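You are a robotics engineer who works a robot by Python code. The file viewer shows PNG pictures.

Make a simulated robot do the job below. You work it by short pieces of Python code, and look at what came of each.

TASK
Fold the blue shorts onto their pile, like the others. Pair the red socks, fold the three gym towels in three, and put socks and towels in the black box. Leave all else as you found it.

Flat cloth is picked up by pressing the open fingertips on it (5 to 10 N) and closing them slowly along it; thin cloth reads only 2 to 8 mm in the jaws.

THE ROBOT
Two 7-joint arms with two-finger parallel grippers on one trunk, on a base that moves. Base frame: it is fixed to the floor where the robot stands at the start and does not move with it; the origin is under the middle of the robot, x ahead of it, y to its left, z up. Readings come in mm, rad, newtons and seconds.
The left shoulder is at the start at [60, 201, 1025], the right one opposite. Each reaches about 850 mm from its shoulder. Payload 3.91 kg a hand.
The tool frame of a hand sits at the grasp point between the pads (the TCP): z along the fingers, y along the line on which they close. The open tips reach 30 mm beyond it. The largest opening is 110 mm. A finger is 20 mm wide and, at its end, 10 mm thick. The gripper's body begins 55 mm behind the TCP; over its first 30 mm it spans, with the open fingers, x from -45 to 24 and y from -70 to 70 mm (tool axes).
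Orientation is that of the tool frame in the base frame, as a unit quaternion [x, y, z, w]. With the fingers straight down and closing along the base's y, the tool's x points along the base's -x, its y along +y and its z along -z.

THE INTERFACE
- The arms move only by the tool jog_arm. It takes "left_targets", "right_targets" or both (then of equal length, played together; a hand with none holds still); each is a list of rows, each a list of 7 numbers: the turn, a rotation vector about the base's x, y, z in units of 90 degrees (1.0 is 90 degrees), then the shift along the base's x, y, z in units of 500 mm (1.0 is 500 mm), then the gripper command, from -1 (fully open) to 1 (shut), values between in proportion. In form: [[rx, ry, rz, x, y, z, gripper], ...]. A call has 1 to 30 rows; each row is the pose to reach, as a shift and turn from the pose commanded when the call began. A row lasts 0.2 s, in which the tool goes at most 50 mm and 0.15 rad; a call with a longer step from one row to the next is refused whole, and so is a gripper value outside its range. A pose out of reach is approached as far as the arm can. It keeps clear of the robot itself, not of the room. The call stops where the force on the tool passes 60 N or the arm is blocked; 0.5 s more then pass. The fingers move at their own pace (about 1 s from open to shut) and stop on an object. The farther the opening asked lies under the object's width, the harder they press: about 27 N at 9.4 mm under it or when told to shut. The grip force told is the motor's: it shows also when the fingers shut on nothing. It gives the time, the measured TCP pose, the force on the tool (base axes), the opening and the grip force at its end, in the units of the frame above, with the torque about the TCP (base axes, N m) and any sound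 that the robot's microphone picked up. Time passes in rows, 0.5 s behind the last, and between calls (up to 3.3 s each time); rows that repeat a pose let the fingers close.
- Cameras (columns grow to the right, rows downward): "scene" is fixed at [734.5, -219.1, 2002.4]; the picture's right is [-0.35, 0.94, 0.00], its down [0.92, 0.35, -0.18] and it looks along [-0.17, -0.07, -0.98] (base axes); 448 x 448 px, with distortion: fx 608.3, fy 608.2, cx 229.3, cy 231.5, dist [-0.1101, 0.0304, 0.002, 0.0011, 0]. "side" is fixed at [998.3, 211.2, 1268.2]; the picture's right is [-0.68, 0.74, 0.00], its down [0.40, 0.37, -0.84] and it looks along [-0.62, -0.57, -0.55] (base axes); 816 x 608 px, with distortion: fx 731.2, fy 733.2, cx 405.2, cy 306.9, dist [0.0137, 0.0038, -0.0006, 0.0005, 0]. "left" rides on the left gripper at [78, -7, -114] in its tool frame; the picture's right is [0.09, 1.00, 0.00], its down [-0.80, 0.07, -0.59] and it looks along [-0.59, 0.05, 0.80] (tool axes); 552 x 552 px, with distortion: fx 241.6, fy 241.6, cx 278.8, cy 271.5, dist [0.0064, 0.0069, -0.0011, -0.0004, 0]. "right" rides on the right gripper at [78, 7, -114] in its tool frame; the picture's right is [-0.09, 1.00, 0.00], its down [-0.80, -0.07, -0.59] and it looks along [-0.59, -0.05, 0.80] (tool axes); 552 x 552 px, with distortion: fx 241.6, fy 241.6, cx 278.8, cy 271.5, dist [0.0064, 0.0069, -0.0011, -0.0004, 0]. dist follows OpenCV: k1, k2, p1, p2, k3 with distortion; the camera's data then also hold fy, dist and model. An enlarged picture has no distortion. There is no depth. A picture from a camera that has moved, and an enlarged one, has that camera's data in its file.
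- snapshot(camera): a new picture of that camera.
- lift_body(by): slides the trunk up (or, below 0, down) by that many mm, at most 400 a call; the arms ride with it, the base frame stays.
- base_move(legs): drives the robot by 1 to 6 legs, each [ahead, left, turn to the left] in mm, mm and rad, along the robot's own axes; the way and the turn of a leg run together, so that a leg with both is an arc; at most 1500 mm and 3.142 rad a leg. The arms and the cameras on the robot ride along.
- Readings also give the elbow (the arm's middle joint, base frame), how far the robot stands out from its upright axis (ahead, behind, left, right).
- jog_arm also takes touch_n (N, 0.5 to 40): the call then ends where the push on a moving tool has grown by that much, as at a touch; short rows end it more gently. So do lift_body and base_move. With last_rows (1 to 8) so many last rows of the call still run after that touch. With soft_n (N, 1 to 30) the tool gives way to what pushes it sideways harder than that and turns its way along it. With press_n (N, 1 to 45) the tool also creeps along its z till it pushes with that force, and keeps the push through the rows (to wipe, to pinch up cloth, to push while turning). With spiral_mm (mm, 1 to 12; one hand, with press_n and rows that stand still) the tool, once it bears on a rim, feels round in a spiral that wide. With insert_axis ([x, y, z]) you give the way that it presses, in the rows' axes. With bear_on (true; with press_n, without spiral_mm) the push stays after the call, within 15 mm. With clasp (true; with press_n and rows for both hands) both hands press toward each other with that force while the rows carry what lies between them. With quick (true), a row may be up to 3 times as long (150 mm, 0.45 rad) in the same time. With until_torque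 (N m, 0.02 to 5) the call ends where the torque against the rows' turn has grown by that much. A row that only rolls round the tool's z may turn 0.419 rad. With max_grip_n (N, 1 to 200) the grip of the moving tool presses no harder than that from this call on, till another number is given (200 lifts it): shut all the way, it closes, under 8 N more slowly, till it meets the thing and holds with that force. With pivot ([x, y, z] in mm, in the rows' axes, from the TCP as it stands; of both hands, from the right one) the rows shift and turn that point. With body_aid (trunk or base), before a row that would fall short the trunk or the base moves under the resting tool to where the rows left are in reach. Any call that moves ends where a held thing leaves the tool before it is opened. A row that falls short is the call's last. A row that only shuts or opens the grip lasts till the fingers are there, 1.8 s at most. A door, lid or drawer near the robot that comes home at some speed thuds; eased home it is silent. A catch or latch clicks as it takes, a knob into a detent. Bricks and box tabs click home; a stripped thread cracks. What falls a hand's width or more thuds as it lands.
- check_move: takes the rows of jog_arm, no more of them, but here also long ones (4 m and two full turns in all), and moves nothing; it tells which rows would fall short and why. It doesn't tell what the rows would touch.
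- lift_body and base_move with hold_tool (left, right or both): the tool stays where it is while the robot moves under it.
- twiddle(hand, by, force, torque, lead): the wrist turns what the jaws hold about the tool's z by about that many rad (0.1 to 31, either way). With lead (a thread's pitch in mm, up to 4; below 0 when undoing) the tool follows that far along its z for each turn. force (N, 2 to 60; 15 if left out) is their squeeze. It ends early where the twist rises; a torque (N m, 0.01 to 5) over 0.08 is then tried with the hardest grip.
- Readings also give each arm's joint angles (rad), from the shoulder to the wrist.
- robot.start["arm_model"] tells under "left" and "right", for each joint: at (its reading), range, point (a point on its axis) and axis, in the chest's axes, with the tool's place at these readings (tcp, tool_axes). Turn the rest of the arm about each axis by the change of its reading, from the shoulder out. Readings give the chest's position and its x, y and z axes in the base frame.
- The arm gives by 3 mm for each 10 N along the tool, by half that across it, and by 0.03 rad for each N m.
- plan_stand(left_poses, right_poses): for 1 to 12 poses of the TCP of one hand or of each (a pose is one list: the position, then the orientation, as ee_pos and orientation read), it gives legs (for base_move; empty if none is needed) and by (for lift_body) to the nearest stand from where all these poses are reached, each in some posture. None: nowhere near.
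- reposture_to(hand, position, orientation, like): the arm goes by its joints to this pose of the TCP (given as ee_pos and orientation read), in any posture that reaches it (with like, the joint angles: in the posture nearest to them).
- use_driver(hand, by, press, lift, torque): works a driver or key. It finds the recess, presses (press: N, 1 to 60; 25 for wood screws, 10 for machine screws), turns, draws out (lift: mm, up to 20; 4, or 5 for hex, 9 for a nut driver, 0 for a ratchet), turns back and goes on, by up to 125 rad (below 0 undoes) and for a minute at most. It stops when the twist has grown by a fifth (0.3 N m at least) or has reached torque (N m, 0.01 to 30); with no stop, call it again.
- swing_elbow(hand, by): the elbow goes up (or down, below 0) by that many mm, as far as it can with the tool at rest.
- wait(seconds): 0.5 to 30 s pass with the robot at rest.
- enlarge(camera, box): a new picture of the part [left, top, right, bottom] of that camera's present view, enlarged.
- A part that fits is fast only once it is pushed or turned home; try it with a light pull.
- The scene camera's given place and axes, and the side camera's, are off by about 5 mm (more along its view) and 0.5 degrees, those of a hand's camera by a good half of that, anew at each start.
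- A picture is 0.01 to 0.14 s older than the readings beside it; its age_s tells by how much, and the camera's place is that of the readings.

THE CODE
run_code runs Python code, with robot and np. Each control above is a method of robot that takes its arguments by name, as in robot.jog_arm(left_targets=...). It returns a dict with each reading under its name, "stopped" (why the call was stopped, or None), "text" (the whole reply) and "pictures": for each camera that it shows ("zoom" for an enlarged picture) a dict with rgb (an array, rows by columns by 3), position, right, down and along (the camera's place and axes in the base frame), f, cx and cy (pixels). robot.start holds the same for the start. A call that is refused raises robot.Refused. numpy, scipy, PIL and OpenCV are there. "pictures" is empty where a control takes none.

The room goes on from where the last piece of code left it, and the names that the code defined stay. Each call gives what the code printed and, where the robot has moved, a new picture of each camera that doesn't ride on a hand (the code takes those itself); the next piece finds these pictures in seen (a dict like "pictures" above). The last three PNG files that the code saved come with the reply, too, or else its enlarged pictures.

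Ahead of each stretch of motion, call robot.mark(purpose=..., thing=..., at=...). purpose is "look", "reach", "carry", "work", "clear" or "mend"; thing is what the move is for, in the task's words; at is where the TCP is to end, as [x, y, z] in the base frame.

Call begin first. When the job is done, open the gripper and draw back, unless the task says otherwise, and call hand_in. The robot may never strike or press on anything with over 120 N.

Request:
begin()

```text
The code runs in /workdir/runs/start0.
t: 0.0
left_ee_pos: [513.6, 14.8, 964.8]
left_orientation: [0.0, 1.0, 0.001, -0.001]
left_force: [0.0, 0.0, 0.0]
left_torque: [0.0, 0.0, 0.0]
left_width: 109.9
left_gripper_force: 0.0
left_joint angles: [-0.524, 0.792, -0.105, 1.339, -0.26, 1.182, 0.564]
left_elbow: [268.0, 170.0, 1289.0]
right_ee_pos: [321.4, -309.2, 996.6]
right_orientation: [0.0, 1.0, 0.001, 0.0]
right_force: [0.0, 0.0, 0.0]
right_torque: [0.0, 0.0, 0.0]
right_width: 109.9
right_gripper_force: 0.1
right_joint angles: [0.12, -0.058, -0.03, 2.072, -0.391, 1.103, 0.023]
right_elbow: [41.0, -315.0, 1343.0]
trunk travel left (down, up): [-469.0, 121.0]
robot x, y, heading: [1.6, -1.1, -0.002]
stands out: [560.0, 290.0, 300.0, 380.0]
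chest position: [1.6, -0.8, 1024.7]
chest axes: [[1.0, 0.0, -0.0016], [0.0, 1.0, 0.0008], [0.0016, -0.0008, 1.0]]
at 0 s; pictures: scene, side
```

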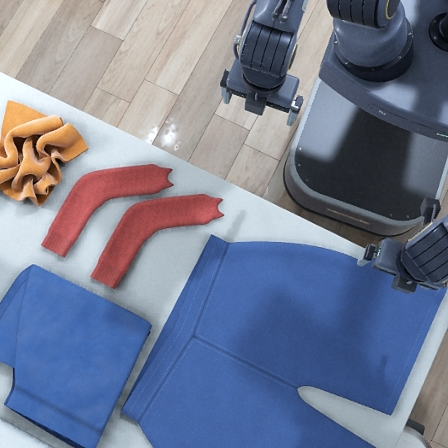

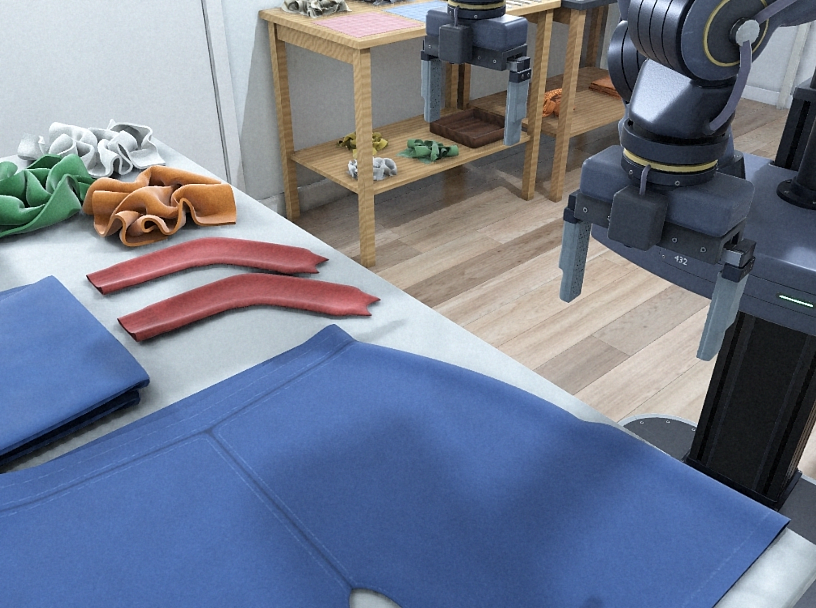

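```python
from PIL import Image
import cv2, json
print(robot.start.keys())
for k,v in robot.start.items():
    if k not in('pictures','text'): print(k, v)
def save(p,name,scale=1):
    im=Image.fromarray(p['rgb'])
    if scale!=1: im=im.resize((int(im.width*scale),int(im.height*scale)),Image.LANCZOS)
    im.save(name)
for c in ['left','right']:
    r=robot.snapshot(camera=c)
    p=r['pictures'][c]
    print({k:v for k,v in p.items() if k!='rgb'})
    save(p,c+'.png',1.6)
p=robot.start['pictures']['scene']
print({k:v for k,v in p.items() if k!='rgb'})
save(p,'scene.png',2.2)
```

```text
dict_keys(['stopped', 'text', 't', 'left_ee_pos', 'left_orientation', 'left_force', 'left_torque', 'left_width', 'left_gripper_force', 'left_joint angles', 'left_elbow', 'right_ee_pos', 'right_orientation', 'right_force', 'right_torque', 'right_width', 'right_gripper_force', 'right_joint angles', 'right_elbow', 'trunk travel left (down, up)', 'robot x, y, heading', 'stands out', 'chest position', 'chest axes', 'pictures', 'arm_model'])
stopped None
t 0.0
left_ee_pos [513.6, 14.8, 964.8]
left_orientation [0.0, 1.0, 0.001, -0.001]
left_force [0.0, 0.0, 0.0]
left_torque [0.0, 0.0, 0.0]
left_width 109.9
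left_gripper_force 0.0
left_joint angles [-0.524, 0.792, -0.105, 1.339, -0.26, 1.182, 0.564]
left_elbow [268.0, 170.0, 1289.0]
right_ee_pos [321.4, -309.2, 996.6]
right_orientation [0.0, 1.0, 0.001, 0.0]
right_force [0.0, 0.0, 0.0]
right_torque [0.0, 0.0, 0.0]
right_width 109.9
right_gripper_force 0.1
right_joint angles [0.12, -0.058, -0.03, 2.072, -0.391, 1.103, 0.023]
right_elbow [41.0, -315.0, 1343.0]
trunk travel left (down, up) [-469.0, 121.0]
robot x, y, heading [1.6, -1.1, -0.002]
stands out [560.0, 290.0, 300.0, 380.0]
chest position [1.6, -0.8, 1024.7]
chest axes [[1.0, 0.0, -0.0016], [0.0, 1.0, 0.0008], [0.0016, -0.0008, 1.0]]
arm_model {'left': {'at': [-0.52412, 0.79186, -0.10455, 1.33779, -0.26075, 1.18159, 0.56444], 'range': [[-2.25147, 2.25147], [-1.46608, 2.05949], [-2.56563, 2.56563], [0.03491, 2.6529], [-2.86234, 2.86234], [-2.00713, 2.00713], [-3.00197, 3.00197]], 'point': [[58.6, 146.9, -151.0], [58.4, 202.2, 0.2], [120.7, 192.7, 79.6], [266.2, 170.7, 264.9], [344.3, 121.3, 227.1], [510.2, 16.3, 146.9], [510.4, 16.2, 76.9]], 'axis': [[-0.0015, 0.3436, 0.9391], [0.5009, 0.8131, -0.2967], [-0.6149, 0.093, -0.7831], [0.4347, 0.8686, -0.2381], [-0.7822, 0.4951, 0.3782], [0.535, 0.8448, 0.0007], [-0.0016, 0.0002, 1.0]], 'slides': [False, False, False, False, False, False, False], 'tcp': [510.6, 16.2, -58.1], 'tool_axes': [[-1.0, 0.0001, -0.0016], [0.0001, 1.0, -0.0002], [0.0016, -0.0002, -1.0]]}, 'right': {'at': [0.1213, -0.05707, -0.02932, 2.07118, -0.39095, 1.10375, 0.02356], 'range': [[-2.25147, 2.25147], [-1.46608, 2.05949], [-2.56563, 2.56563], [0.03491, 2.6529], [-2.86234, 2.86234], [-2.00713, 2.00713], [-3.00197, 3.00197]], 'point': [[58.6, -145.6, -150.8], [58.4, -200.6, 0.5], [52.5, -234.6, 95.8], [38.7, -313.9, 318.3], [128.0, -311.9, 273.6], [317.6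, -307.6, 178.6], [317.8, -307.6, 108.6]], 'axis': [[0.0015, 0.3422, -0.9396], [0.1204, 0.9327, 0.3399], [-0.0581, -0.3352, 0.9404], [0.1493, 0.9284, 0.3401], [0.894, 0.0203, -0.4477], [-0.0229, 0.9997, -0.0006], [0.0029, -0.0005, -1.0]], 'slides': [False, False, False, False, False, False, False], 'tcp': [318.2, -307.7, -26.4], 'tool_axes': [[-1.0, 0.0006, -0.0029], [0.0006, 1.0, -0.0005], [0.0029, -0.0005, -1.0]]}}
{'position': array([ 434.7,    7.1, 1078.7]), 'right': array([-0.0864,  0.9962,  0.0027]), 'down': array([0.8023, 0.068 , 0.5931]), 'along': array([ 0.5907,  0.0533, -0.8051]), 'f': 241.6, 'cx': 278.8, 'cy': 271.5, 'fy': 241.6, 'dist': array([ 0.0064,  0.0069, -0.0011, -0.0004,  0.    ]), 'model': 'radial', 'age_s': 0.044}
{'position': array([ 242.8, -303. , 1111.2]), 'right': array([0.0901, 0.996 , 0.002 ]), 'down': array([ 0.8012, -0.0737,  0.5938]), 'along': array([ 0.5916, -0.0519, -0.8046]), 'f': 241.6, 'cx': 278.8, 'cy': 271.5, 'fy': 241.6, 'dist': array([ 0.0064,  0.0069, -0.0011, -0.0004,  0.    ]), 'model': 'radial', 'age_s': 0.022}
{'position': array([ 734.5, -219.1, 2002.4]), 'right': array([-0.3537,  0.9354,  0.    ]), 'down': array([ 0.9193,  0.3476, -0.1843]), 'along': array([-0.1724, -0.0652, -0.9829]), 'f': 608.3, 'cx': 229.3, 'cy': 231.5, 'fy': 608.2, 'dist': array([-0.1101,  0.0304,  0.002 ,  0.0011,  0.    ]), 'model': 'radial', 'age_s': 0.026}
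at 0 s; pictures: left.png, right.png, scene.png
```

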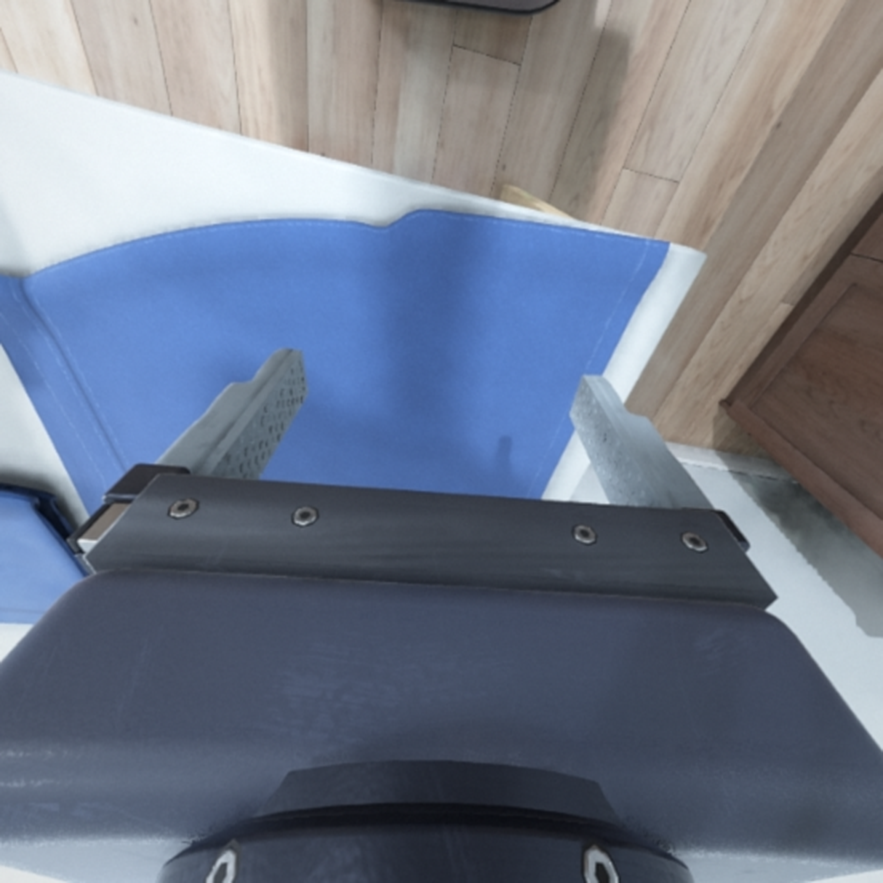

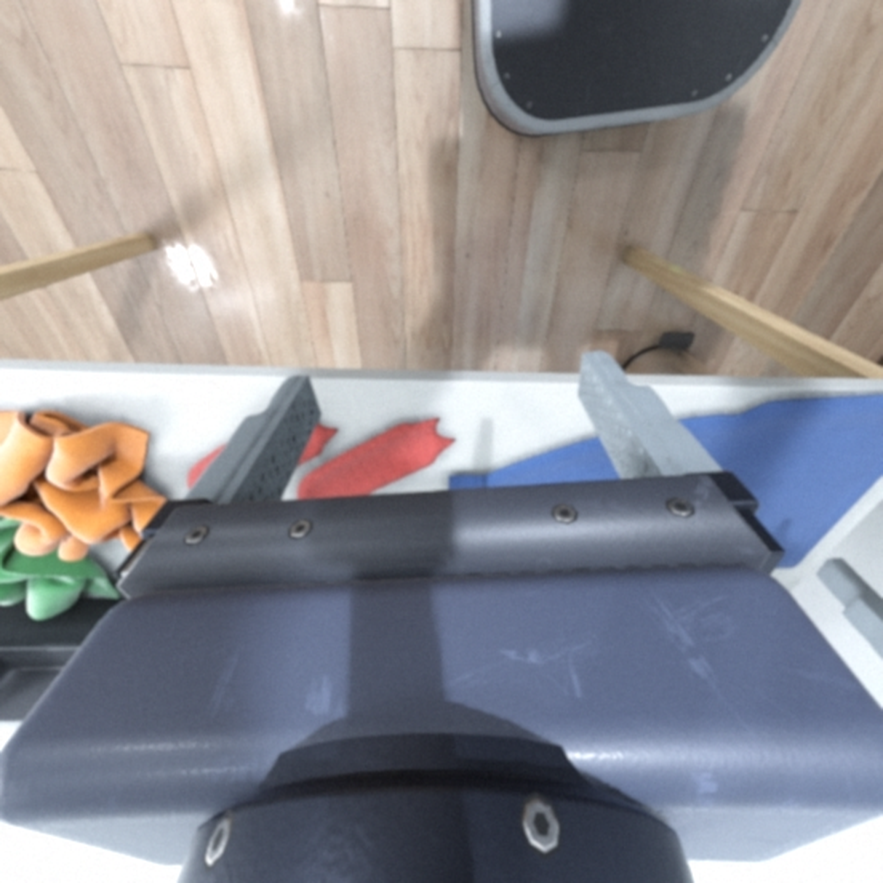

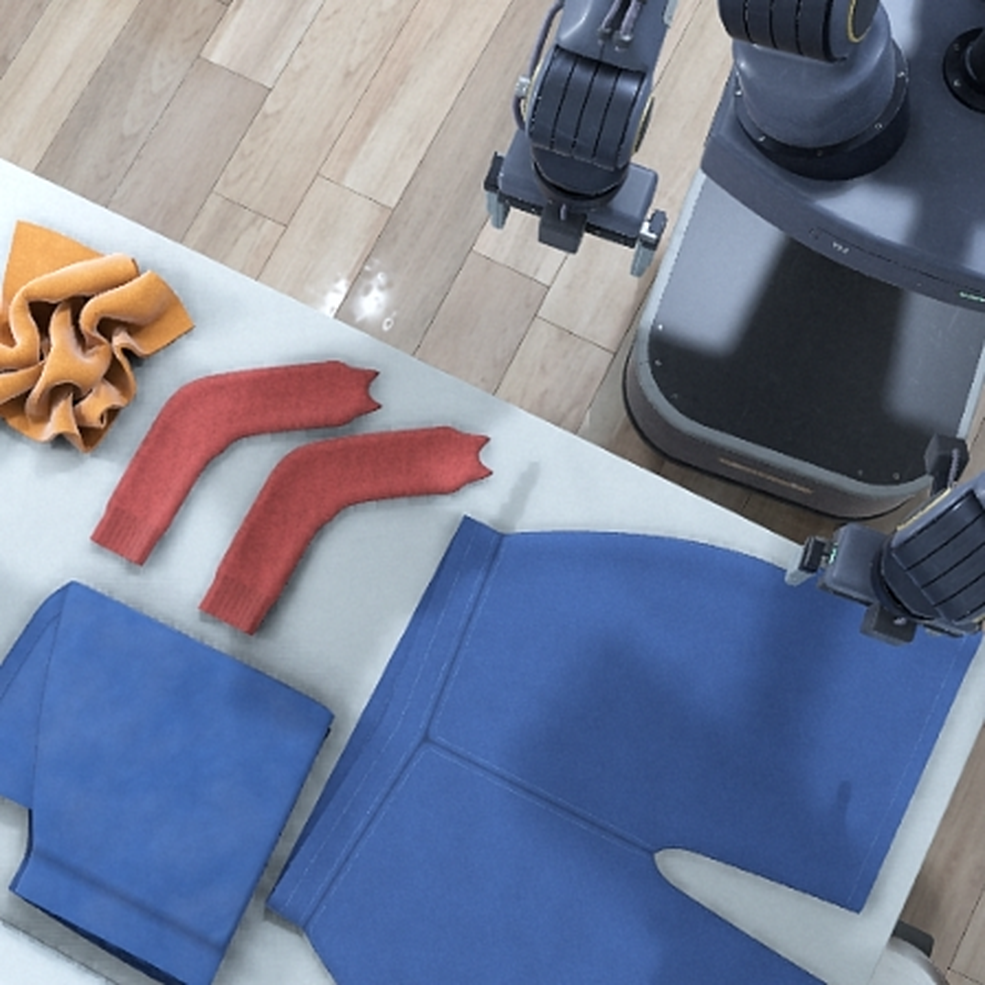

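```python
def cam_R(p): return np.array([p['right'],p['down'],p['along']],float)
def K_of(p): return np.array([[p['f'],0,p['cx']],[0,p.get('fy',p['f']),p['cy']],[0,0,1]],float)
def D_of(p):
    d=p.get('dist',None)
    return np.zeros(5) if d is None else np.array(d,float)
def ray(p,uv):
    uv=np.array(uv,float).reshape(-1,1,2)
    n=cv2.undistortPointsIter(uv,K_of(p),D_of(p),None,None,(cv2.TERM_CRITERIA_COUNT|cv2.TERM_CRITERIA_EPS,50,1e-9)).reshape(-1,2)
    d=np.c_[n,np.ones(len(n))]@cam_R(p)
    return d/np.linalg.norm(d,axis=1,keepdims=True)
def onz(p,uv,z):
    d=ray(p,uv); o=np.array(p['position'],float)
    t=(z-o[2])/d[:,2]
    r=o+d*t[:,None]
    return r[0] if len(r)==1 else r
def proj(p,X):
    X=np.array(X,float).reshape(-1,3)
    Y=(X-np.array(p['position'],float))@cam_R(p).T
    uv,_=cv2.projectPoints(Y,np.zeros(3),np.zeros(3),K_of(p),D_of(p))
    return uv.reshape(-1,2)
def tri(*obs):
    A=np.zeros((3,3));b=np.zeros(3);L=[]
    for p,uv in obs:
        d=ray(p,uv)[0];o=np.array(p['position'],float)
        M=np.eye(3)-np.outer(d,d);A+=M;b+=M@o;L.append((M,o))
    X=np.linalg.solve(A,b)
    return X,[round(float(np.linalg.norm(M@(X-o))),1) for M,o in L]
S0=robot.start['pictures']
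print({k:v for k,v in S0['side'].items() if k!='rgb'})
r=robot.enlarge(camera='scene',box=[0,240,200,440]); z1=r['pictures']['zoom']; print({k:(v if k!='rgb' else v.shape) for k,v in z1.items()})
r=robot.enlarge(camera='side',box=[0,250,240,490]); z2=r['pictures']['zoom']; print({k:(v if k!='rgb' else v.shape) for k,v in z2.items()})
r=robot.enlarge(camera='side',box=[0,60,280,340]); z3=r['pictures']['zoom']
```

```text
{'position': array([ 998.3,  211.2, 1268.2]), 'right': array([-0.6774,  0.7356,  0.    ]), 'down': array([ 0.4026,  0.3707, -0.8369]), 'along': array([-0.6157, -0.5669, -0.5473]), 'f': 731.2, 'cx': 405.2, 'cy': 306.9, 'fy': 733.2, 'dist': array([ 0.0137,  0.0038, -0.0006,  0.0005,  0.    ]), 'model': 'radial', 'age_s': 0.017}
{'position': array([ 734.5, -219.1, 2002.4]), 'right': array([-0.3537,  0.9354,  0.    ]), 'down': array([ 0.9193,  0.3476, -0.1843]), 'along': array([-0.1724, -0.0652, -0.9829]), 'f': 1319.0, 'cx': 511.4, 'cy': -17.3, 'age_s': 0.026, 'rgb': (448, 448, 3)}
{'position': array([ 998.3,  211.2, 1268.2]), 'right': array([-0.6774,  0.7356,  0.    ]), 'down': array([ 0.4026,  0.3707, -0.8369]), 'along': array([-0.6157, -0.5669, -0.5473]), 'f': 1852.2, 'cx': 1045.3, 'cy': 143.4, 'age_s': 0.017, 'rgb': (606, 816, 3)}
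at 0 s; pictures: 004_zoom.png, 005_zoom.png, 006_zoom.png
```

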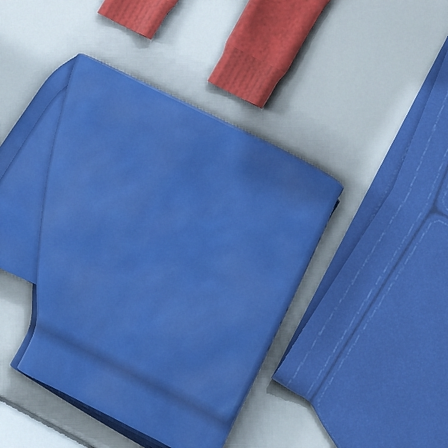

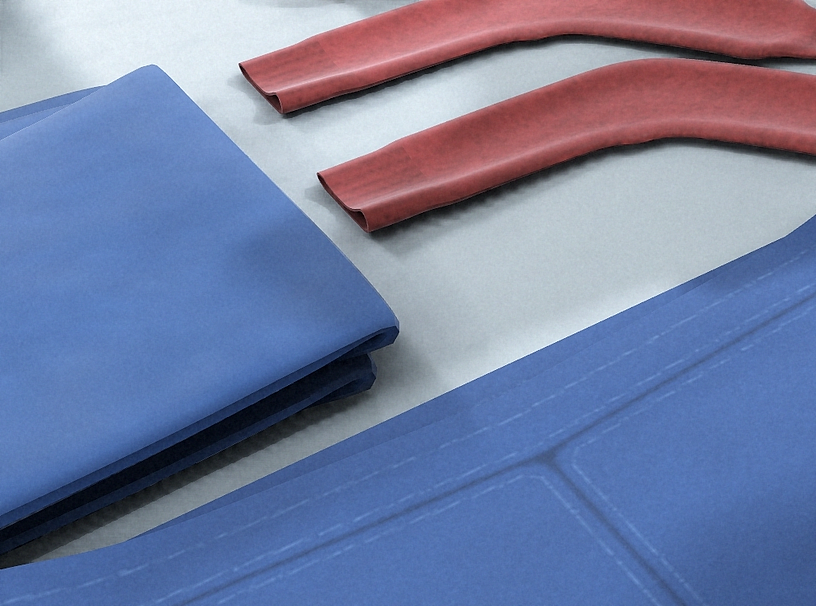

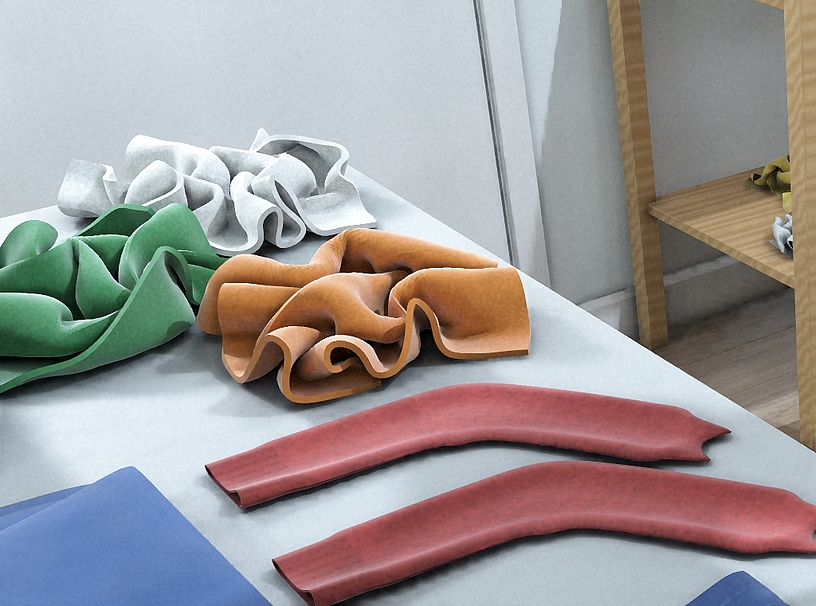

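```python
sc=S0['scene'];sd=S0['side']
k=2.2
def s2(u,v): return ((u+0.5)/k-0.5,(v+0.5)/k-0.5)
pairs={'waist near':(s2(466,516),(333,324)),'seam':(s2(428,741),(211,431)),'crotch':(s2(655,853),(352,590)),
'sock2 toe a':(s2(490,436),(368,316)),'sock2 toe b':(s2(493,473),(381,299)),'sock2 cuff':(s2(251,634),(137,341)),'sock2 cuffb':(s2(199,609),(118,320)),
'pile corner':(s2(334,715),(149,381)),'pile c2':(s2(73,581),(52,276)),'orange corner':(s2(194,326),(236,222)), 'sock1 cuff':(s2(141,566),(102,294))}
for n,(a,b) in pairs.items():
    print(n,tri((sc,a),(sd,b)))
```

```text
waist near (array([ 537.21873173, -330.80730859,  782.08839177]), [1.8, 1.8])
seam (array([ 739.8877873 , -288.45441833,  778.08153264]), [3.9, 3.9])
crotch (array([763.57770501, -62.94429563, 769.75970783]), [1.1, 1.1])
sock2 toe a (array([ 456.26980328, -344.96842084,  748.35736743]), [5.6, 5.6])
sock2 toe b (array([ 486.4925351 , -314.22964683,  798.72048684]), [11.2, 11.2])
sock2 cuff (array([ 708.33526005, -476.82027232,  776.87424835]), [2.8, 2.8])
sock2 cuffb (array([ 703.19684476, -530.10123997,  778.5538579 ]), [4.0, 4.0])
pile corner (array([ 749.36574626, -374.85171731,  798.72009332]), [2.6, 2.6])
pile c2 (array([ 722.29604658, -643.93097933,  801.70466477]), [3.4, 3.4])
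orange corner (array([ 451.85761587, -642.17668137,  777.0255162 ]), [5.7, 5.7])
sock1 cuff (array([ 686.41910855, -597.32633564,  778.67172753]), [3.2, 3.2])
at 0 s; pictures: none, as the robot has not moved
```

```python
from PIL import ImageDraw
def ortho(p,z,xr=(350,1100),yr=(-1300,300),s=0.8,grid=100,name=None,mark=None):
    # picture: up = +x, left = +y (as the robot sees it)
    W=int((yr[1]-yr[0])*s);H=int((xr[1]-xr[0])*s)
    ys=yr[1]-(np.arange(W)+0.5)/s; xs=xr[1]-(np.arange(H)+0.5)/s
    XX,YY=np.meshgrid(xs,ys,indexing='ij')
    P=np.c_[XX.ravel(),YY.ravel(),np.full(XX.size,z)]
    Y=(P-np.array(p['position'],float))@cam_R(p).T
    x=Y[:,0]/Y[:,2];y=Y[:,1]/Y[:,2];d=D_of(p);r2=x*x+y*y
    kk=1+d[0]*r2+d[1]*r2**2+d[4]*r2**3
    xd=x*kk+2*d[2]*x*y+d[3]*(r2+2*x*x); yd=y*kk+d[2]*(r2+2*y*y)+2*d[3]*x*y
    u=p['f']*xd+p['cx'];v=p.get('fy',p['f'])*yd+p['cy']
    bad=(Y[:,2]<1)|(r2>4); u[bad]=-10;v[bad]=-10
    im=cv2.remap(p['rgb'],u.reshape(H,W).astype(np.float32),v.reshape(H,W).astype(np.float32),cv2.INTER_CUBIC)
    I=Image.fromarray(im)
    if grid:
        D=ImageDraw.Draw(I,'RGBA')
        for x in range(int(np.ceil(xr[0]/grid))*grid,int(xr[1])+1,grid):
            r=(xr[1]-x)*s;D.line([(0,r),(W,r)],fill=(255,255,0,90));D.text((2,r-11),str(x),fill=(255,255,0,255),stroke_width=1,stroke_fill=(0,0,0,255))
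        for y in range(int(np.ceil(yr[0]/grid))*grid,int(yr[1])+1,grid):
            c=(yr[1]-y)*s;D.line([(c,0),(c,H)],fill=(255,255,0,90));D.text((c+2,2),str(y),fill=(255,255,0,255),stroke_width=1,stroke_fill=(0,0,0,255))
        if mark is not None:
            for m in mark:
                c=(yr[1]-m[1])*s;r=(xr[1]-m[0])*s;D.ellipse([c-3,r-3,c+3,r+3],outline=(255,0,0,255),width=2)
    if name: I.save(name)
    return I
L0=robot.snapshot(camera='left')['pictures']['left'];R0=robot.snapshot(camera='right')['pictures']['right']
ortho(sc,772,xr=(300,1150),yr=(-900,300),s=1,name='a.png')
ortho(sd,772,xr=(300,1150),yr=(-1400,300),s=0.7,name='b.png')
ortho(R0,772,xr=(300,1150),yr=(-1400,300),s=0.7,name='c.png')
```

```text
at 0 s; pictures: a.png, b.png, c.png
```

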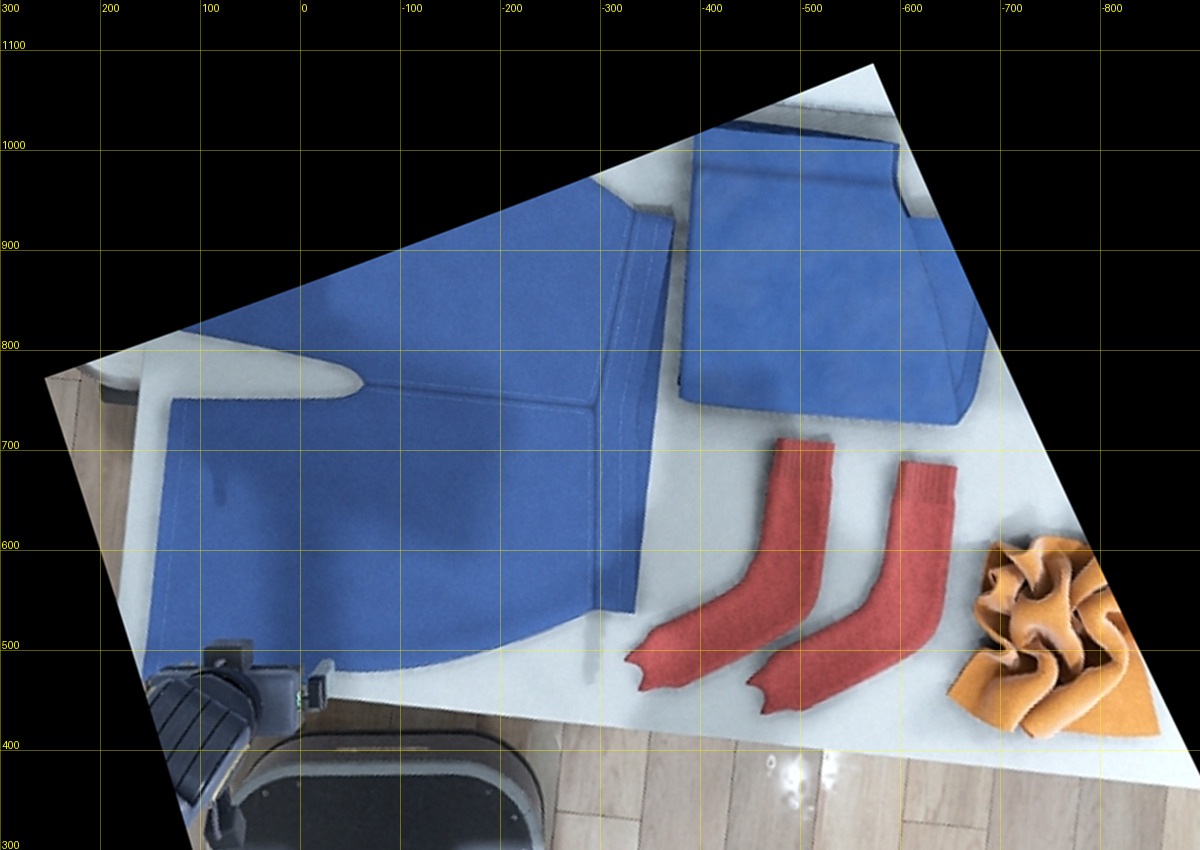

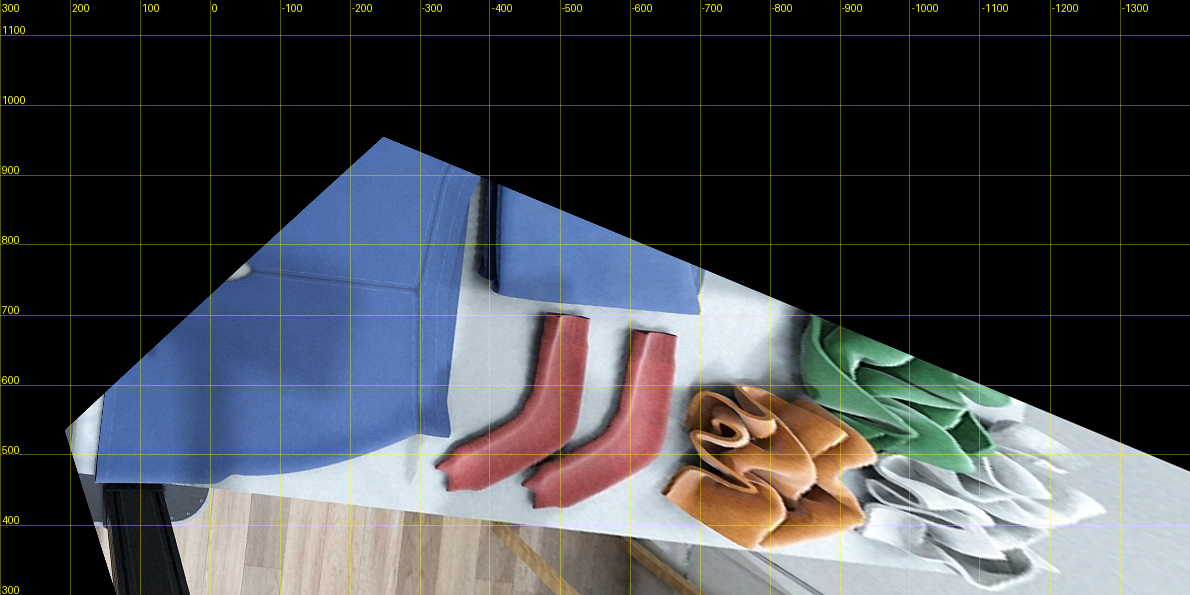

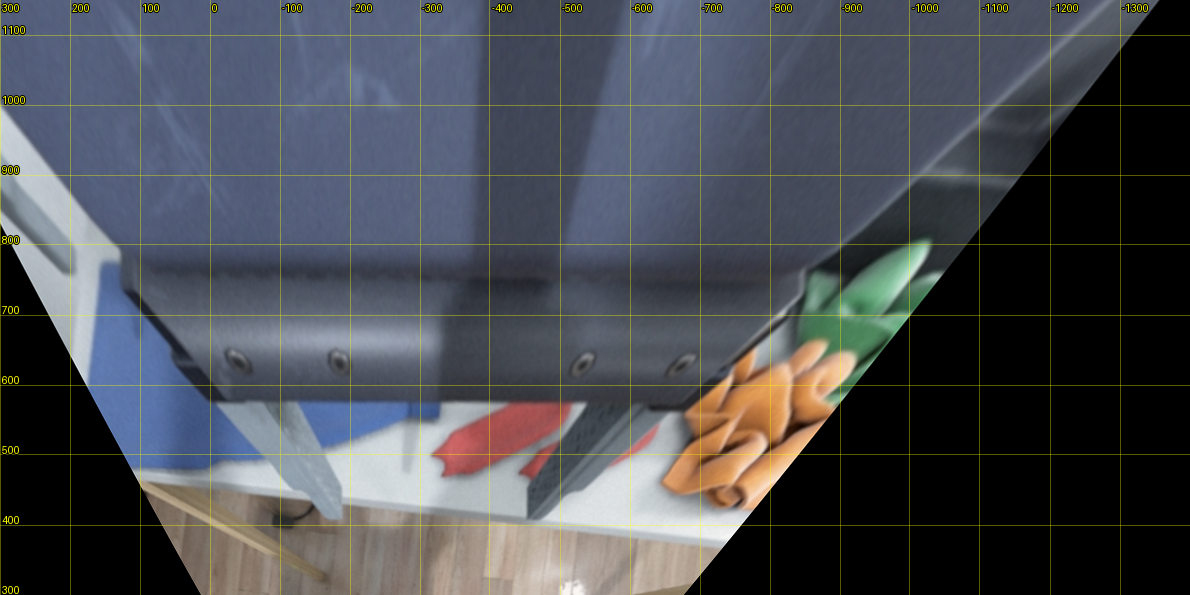

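```python
print([m for m in dir(robot) if not m.startswith('_')])
ortho(L0,772,xr=(200,1200),yr=(-700,700),s=0.7,name='a.png')
r=robot.enlarge(camera='side',box=[230,0,640,300]); save(r['pictures']['zoom'],'b.png',1.3)
r=robot.enlarge(camera='right',box=[0,220,230,470]); save(r['pictures']['zoom'],'c.png',1.3)
```

```text
['Refused', 'start']
at 0 s; pictures: a.png, b.png, c.png
```

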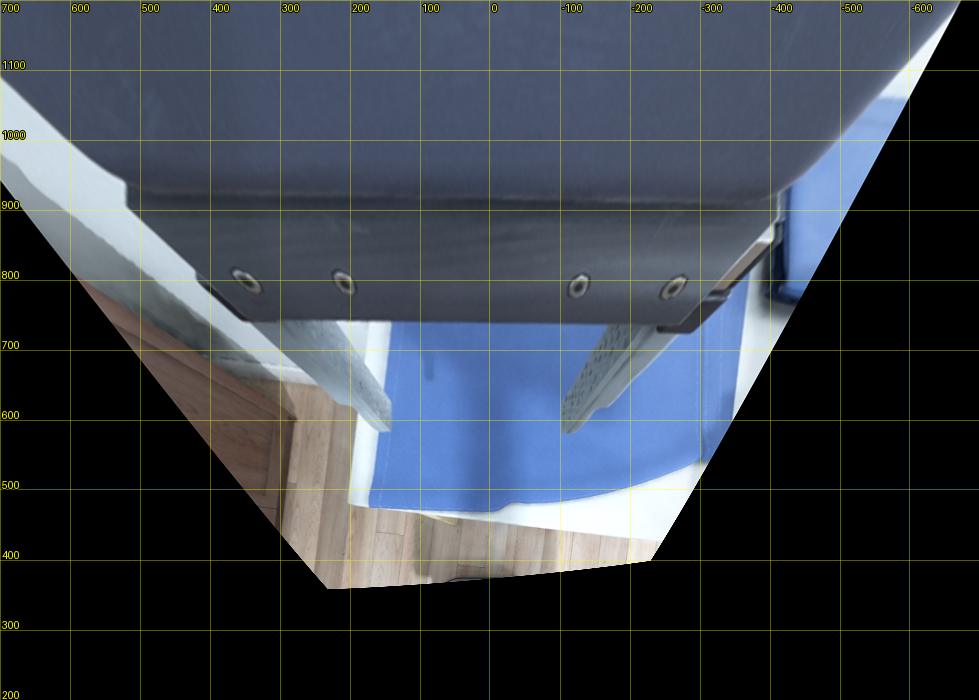

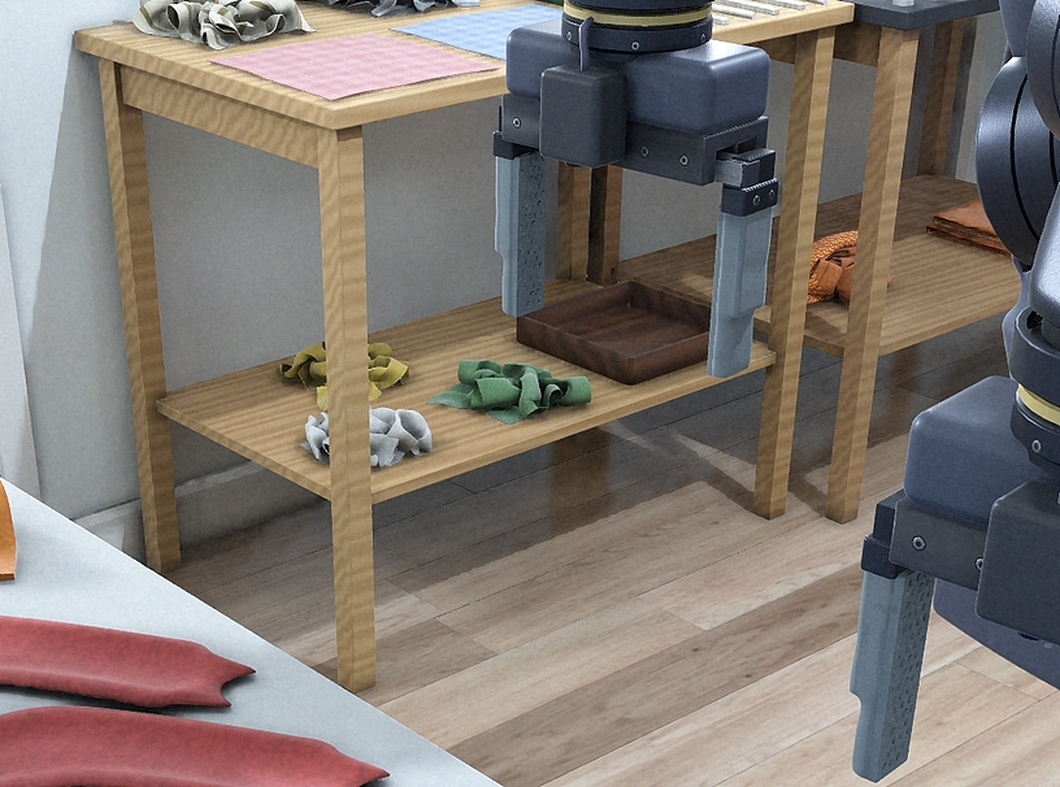

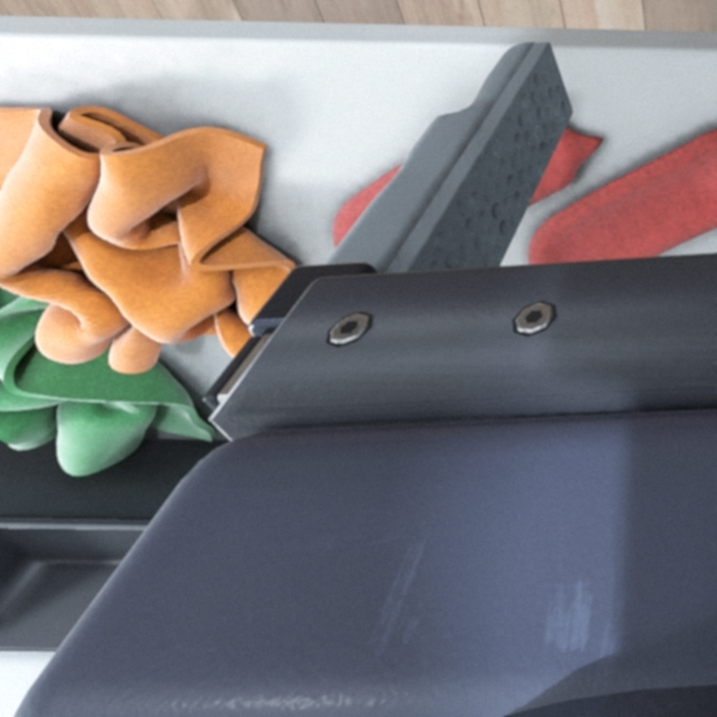

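```python
def h(u,v,k=1.6): return ((u+0.5)/k-0.5,(v+0.5)/k-0.5)
np.set_printoptions(precision=1,suppress=True)
print('leg L',onz(R0,h(630,255),0),'leg R',onz(R0,h(150,240),0),'plug',onz(R0,h(675,340),0), onz(R0,h(630,362),0))
print('base front',onz(R0,h(600,128),230),onz(R0,h(600,128),100))
print('wall/floor',onz(L0,h(700,455),0),onz(L0,h(725,405),0),onz(L0,h(880,200),0))
print('table corner',onz(L0,h(706,255),770), 'edge',onz(L0,h(0,70),770))
e=onz(sc,[s2(0,160),s2(400,351),s2(780,536)],770);print(e, np.degrees(np.arctan2(e[2,0]-e[0,0],e[2,1]-e[0,1])))
print('chest 432 label',tri((sc,s2(840,246)),(sd,(681,260))))
print('chest led',tri((sc,s2(972,295)),(sd,(796,299))))
print('round thing',onz(sc,s2(915,945),0),onz(sc,s2(915,945),300))
save(sd,'a.png',1.5)
r=robot.enlarge(camera='scene',box=[340,340,448,448]); save(r['pictures']['zoom'],'b.png',1.3)
r=robot.enlarge(camera='right',box=[340,110,552,322]); save(r['pictures']['zoom'],'c.png',1.3)
```

```text
leg L [514.8 164.1   0. ] leg R [  369.1 -1079.8     0. ] plug [769.7 345.2   0. ] [830.9 224.2   0. ]
base front [241.8 -26.8 230. ] [241.7  14.  100. ]
wall/floor [1240.3  997.     0. ] [1029.7  977.4    0. ] [ 456.4 1039.3    0. ]
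table corner [481.6 203.9 770. ] edge [ 426.2 -247.8  770. ]
[[ 361.7 -906.8  770. ]
 [ 408.7 -450.3  770. ]
 [ 450.4  -51.1  770. ]] 5.918681428355877
chest 432 label (array([168.4, -85.2, 807.5]), [5.8, 5.8])
chest led (array([168.3,  51.4, 807.7]), [8.3, 8.3])
round thing [776.1 436.8   0. ] [769.8 338.5 300. ]
at 0 s; pictures: a.png, b.png, c.png
```

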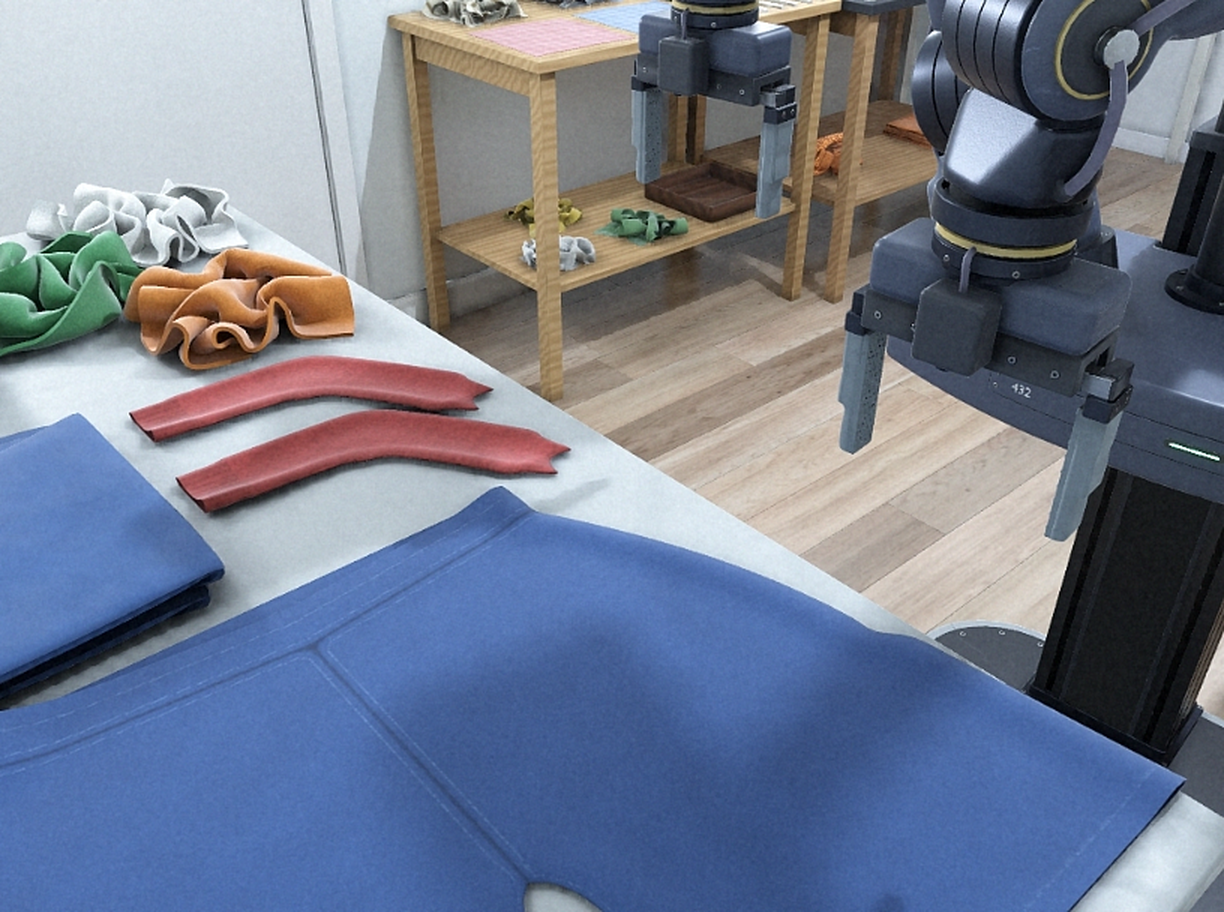

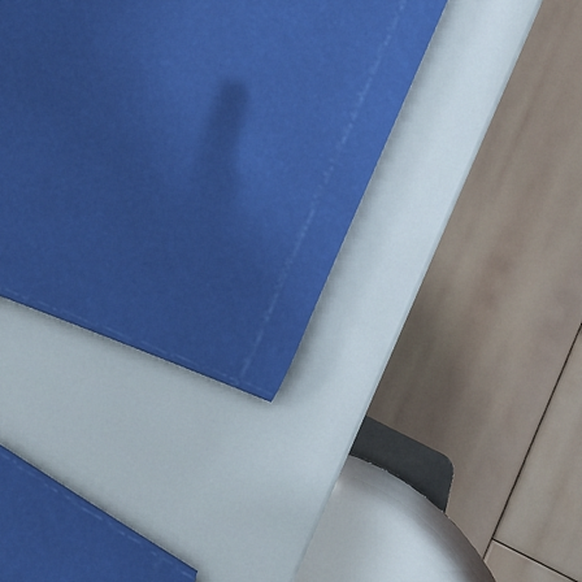

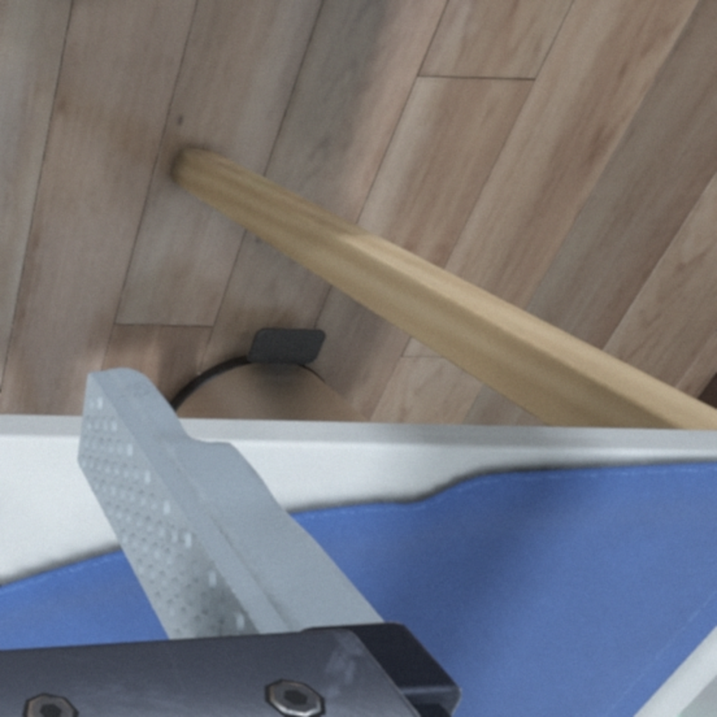

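```python
from scipy.spatial.transform import Rotation as Rot, Slerp
TH=-0.103
def Rz(t): return Rot.from_rotvec([0,0,t]).as_matrix()
def Ry(t): return Rot.from_rotvec([0,t,0]).as_matrix()
def Rx(t): return Rot.from_rotvec([t,0,0]).as_matrix()
TB=Rz(TH)   # table -> base
def toB(p): return np.array(p,float)@TB.T
def toT(p): return np.array(p,float)@TB
def camT(p):
    q=dict(p)
    for k in('position','right','down','along'): q[k]=toT(p[k])
    return q
DOWN=np.diag([-1.,1,-1]); d2r=np.pi/180
def ori(yaw=0,fwd=0,side=0):
    # yaw about vertical, then lean: fwd>0 fingers point to +a, side>0 fingers point to +b
    return Rx(side*d2r)@Ry(-fwd*d2r)@Rz(yaw*d2r)@DOWN
def tip(p,R): return np.array(p,float)-30*R[:,2]   # TCP for a fingertip place
ST=dict(robot.start)
GR={'left':110.,'right':110.}
def upd(r):
    for k,v in r.items():
        if k!='pictures': ST[k]=v
    return r
def pose(hd): return toT(ST[hd+'_ee_pos']), TB.T@Rot.from_quat(ST[hd+'_orientation']).as_matrix()
def baseT():
    x,y,t=ST['robot x, y, heading']; p=toT([x,y,0]); return p[0],p[1],t-TH
def status():
    print('t',ST['t'],'stopped',ST.get('stopped'),'base',np.round(baseT()[:2],0),round(baseT()[2],3),'chest z',ST['chest position'][2])
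    for hd in('left','right'):
        p,R=pose(hd)
        print(' ',hd,'tcp',p,'tip',p+30*R[:,2],'z',np.round(R[:,2],2).tolist(),'y',np.round(R[:,1],2).tolist(),'w',ST[hd+'_width'],'F',toT(ST[hd+'_force']),'gf',ST[hd+'_gripper_force'],'q',np.round(ST[hd+'_joint angles'],2).tolist(),'elb',toT(ST[hd+'_elbow']).round().tolist())
def g_of(w): return float(np.clip(1-w/55.,-1,1))
def rows_of(hd,seq):
    p0,R0=pose(hd);out=[]
    for p,R,w in seq:
        rv=TB@Rot.from_matrix(R@R0.T).as_rotvec()
        out.append([float(x) for x in list(rv/(np.pi/2))+list(toB(np.array(p)-p0)/500)+[g_of(w)]])
    return out
def quatB(R): return Rot.from_matrix(TB@R).as_quat().tolist()
def poseB(p,R): return toB(p).tolist()+quatB(R)
def mark(purpose,thing,at): robot.mark(purpose=purpose,thing=thing,at=[round(float(x),1) for x in toB(at)])
scT=camT(sc);sdT=camT(sd)
ortho(scT,772,xr=(400,1150),yr=(-800,300),s=1.1,grid=50,name='a.png')
# column
for uv in [(1035/1.5,690/1.5),(1090/1.5,470/1.5),(1165/1.5,750/1.5)]:
    d=ray(sd,uv)[0];o=sd['position']
    print([ (o+d*(y-o[1])/d[1]) for y in(-80,0,80)])
for t in (0,30):
    R=ori(0,t)
    print(t,robot.plan_stand(left_poses=[poseB(tip([1065,172,772],R),R)],right_poses=[poseB(tip([950,-240,772],R),R)]))
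```

```text
[array([-135.9,  -80. ,  238.5]), array([175.7,   0. , 521.4]), array([487.3,  80. , 804.3])]
[array([-98.5, -80. , 598.8]), array([202.8,   0. , 782.7]), array([504.1,  80. , 966.6])]
[array([-1535.3,   -80. , -1010.8]), array([-839.2,    0. , -384.7]), array([-143.2,   80. ,  241.4])]
0 {'stopped': None, 'text': 'legs: [[450.0, -225.0, 0.0], [0.0, 0.0, -0.262]]\nby: 100.0', 'legs': [[450.0, -225.0, 0.0], [0.0, 0.0, -0.262]], 'by': 100.0, 'pictures': {}}
30 {'stopped': None, 'text': 'legs: [[450.0, -225.0, 0.0]]\nby: 100.0', 'legs': [[450.0, -225.0, 0.0]], 'by': 100.0, 'pictures': {}}
at 0 s; pictures: scene, side, a.png
```

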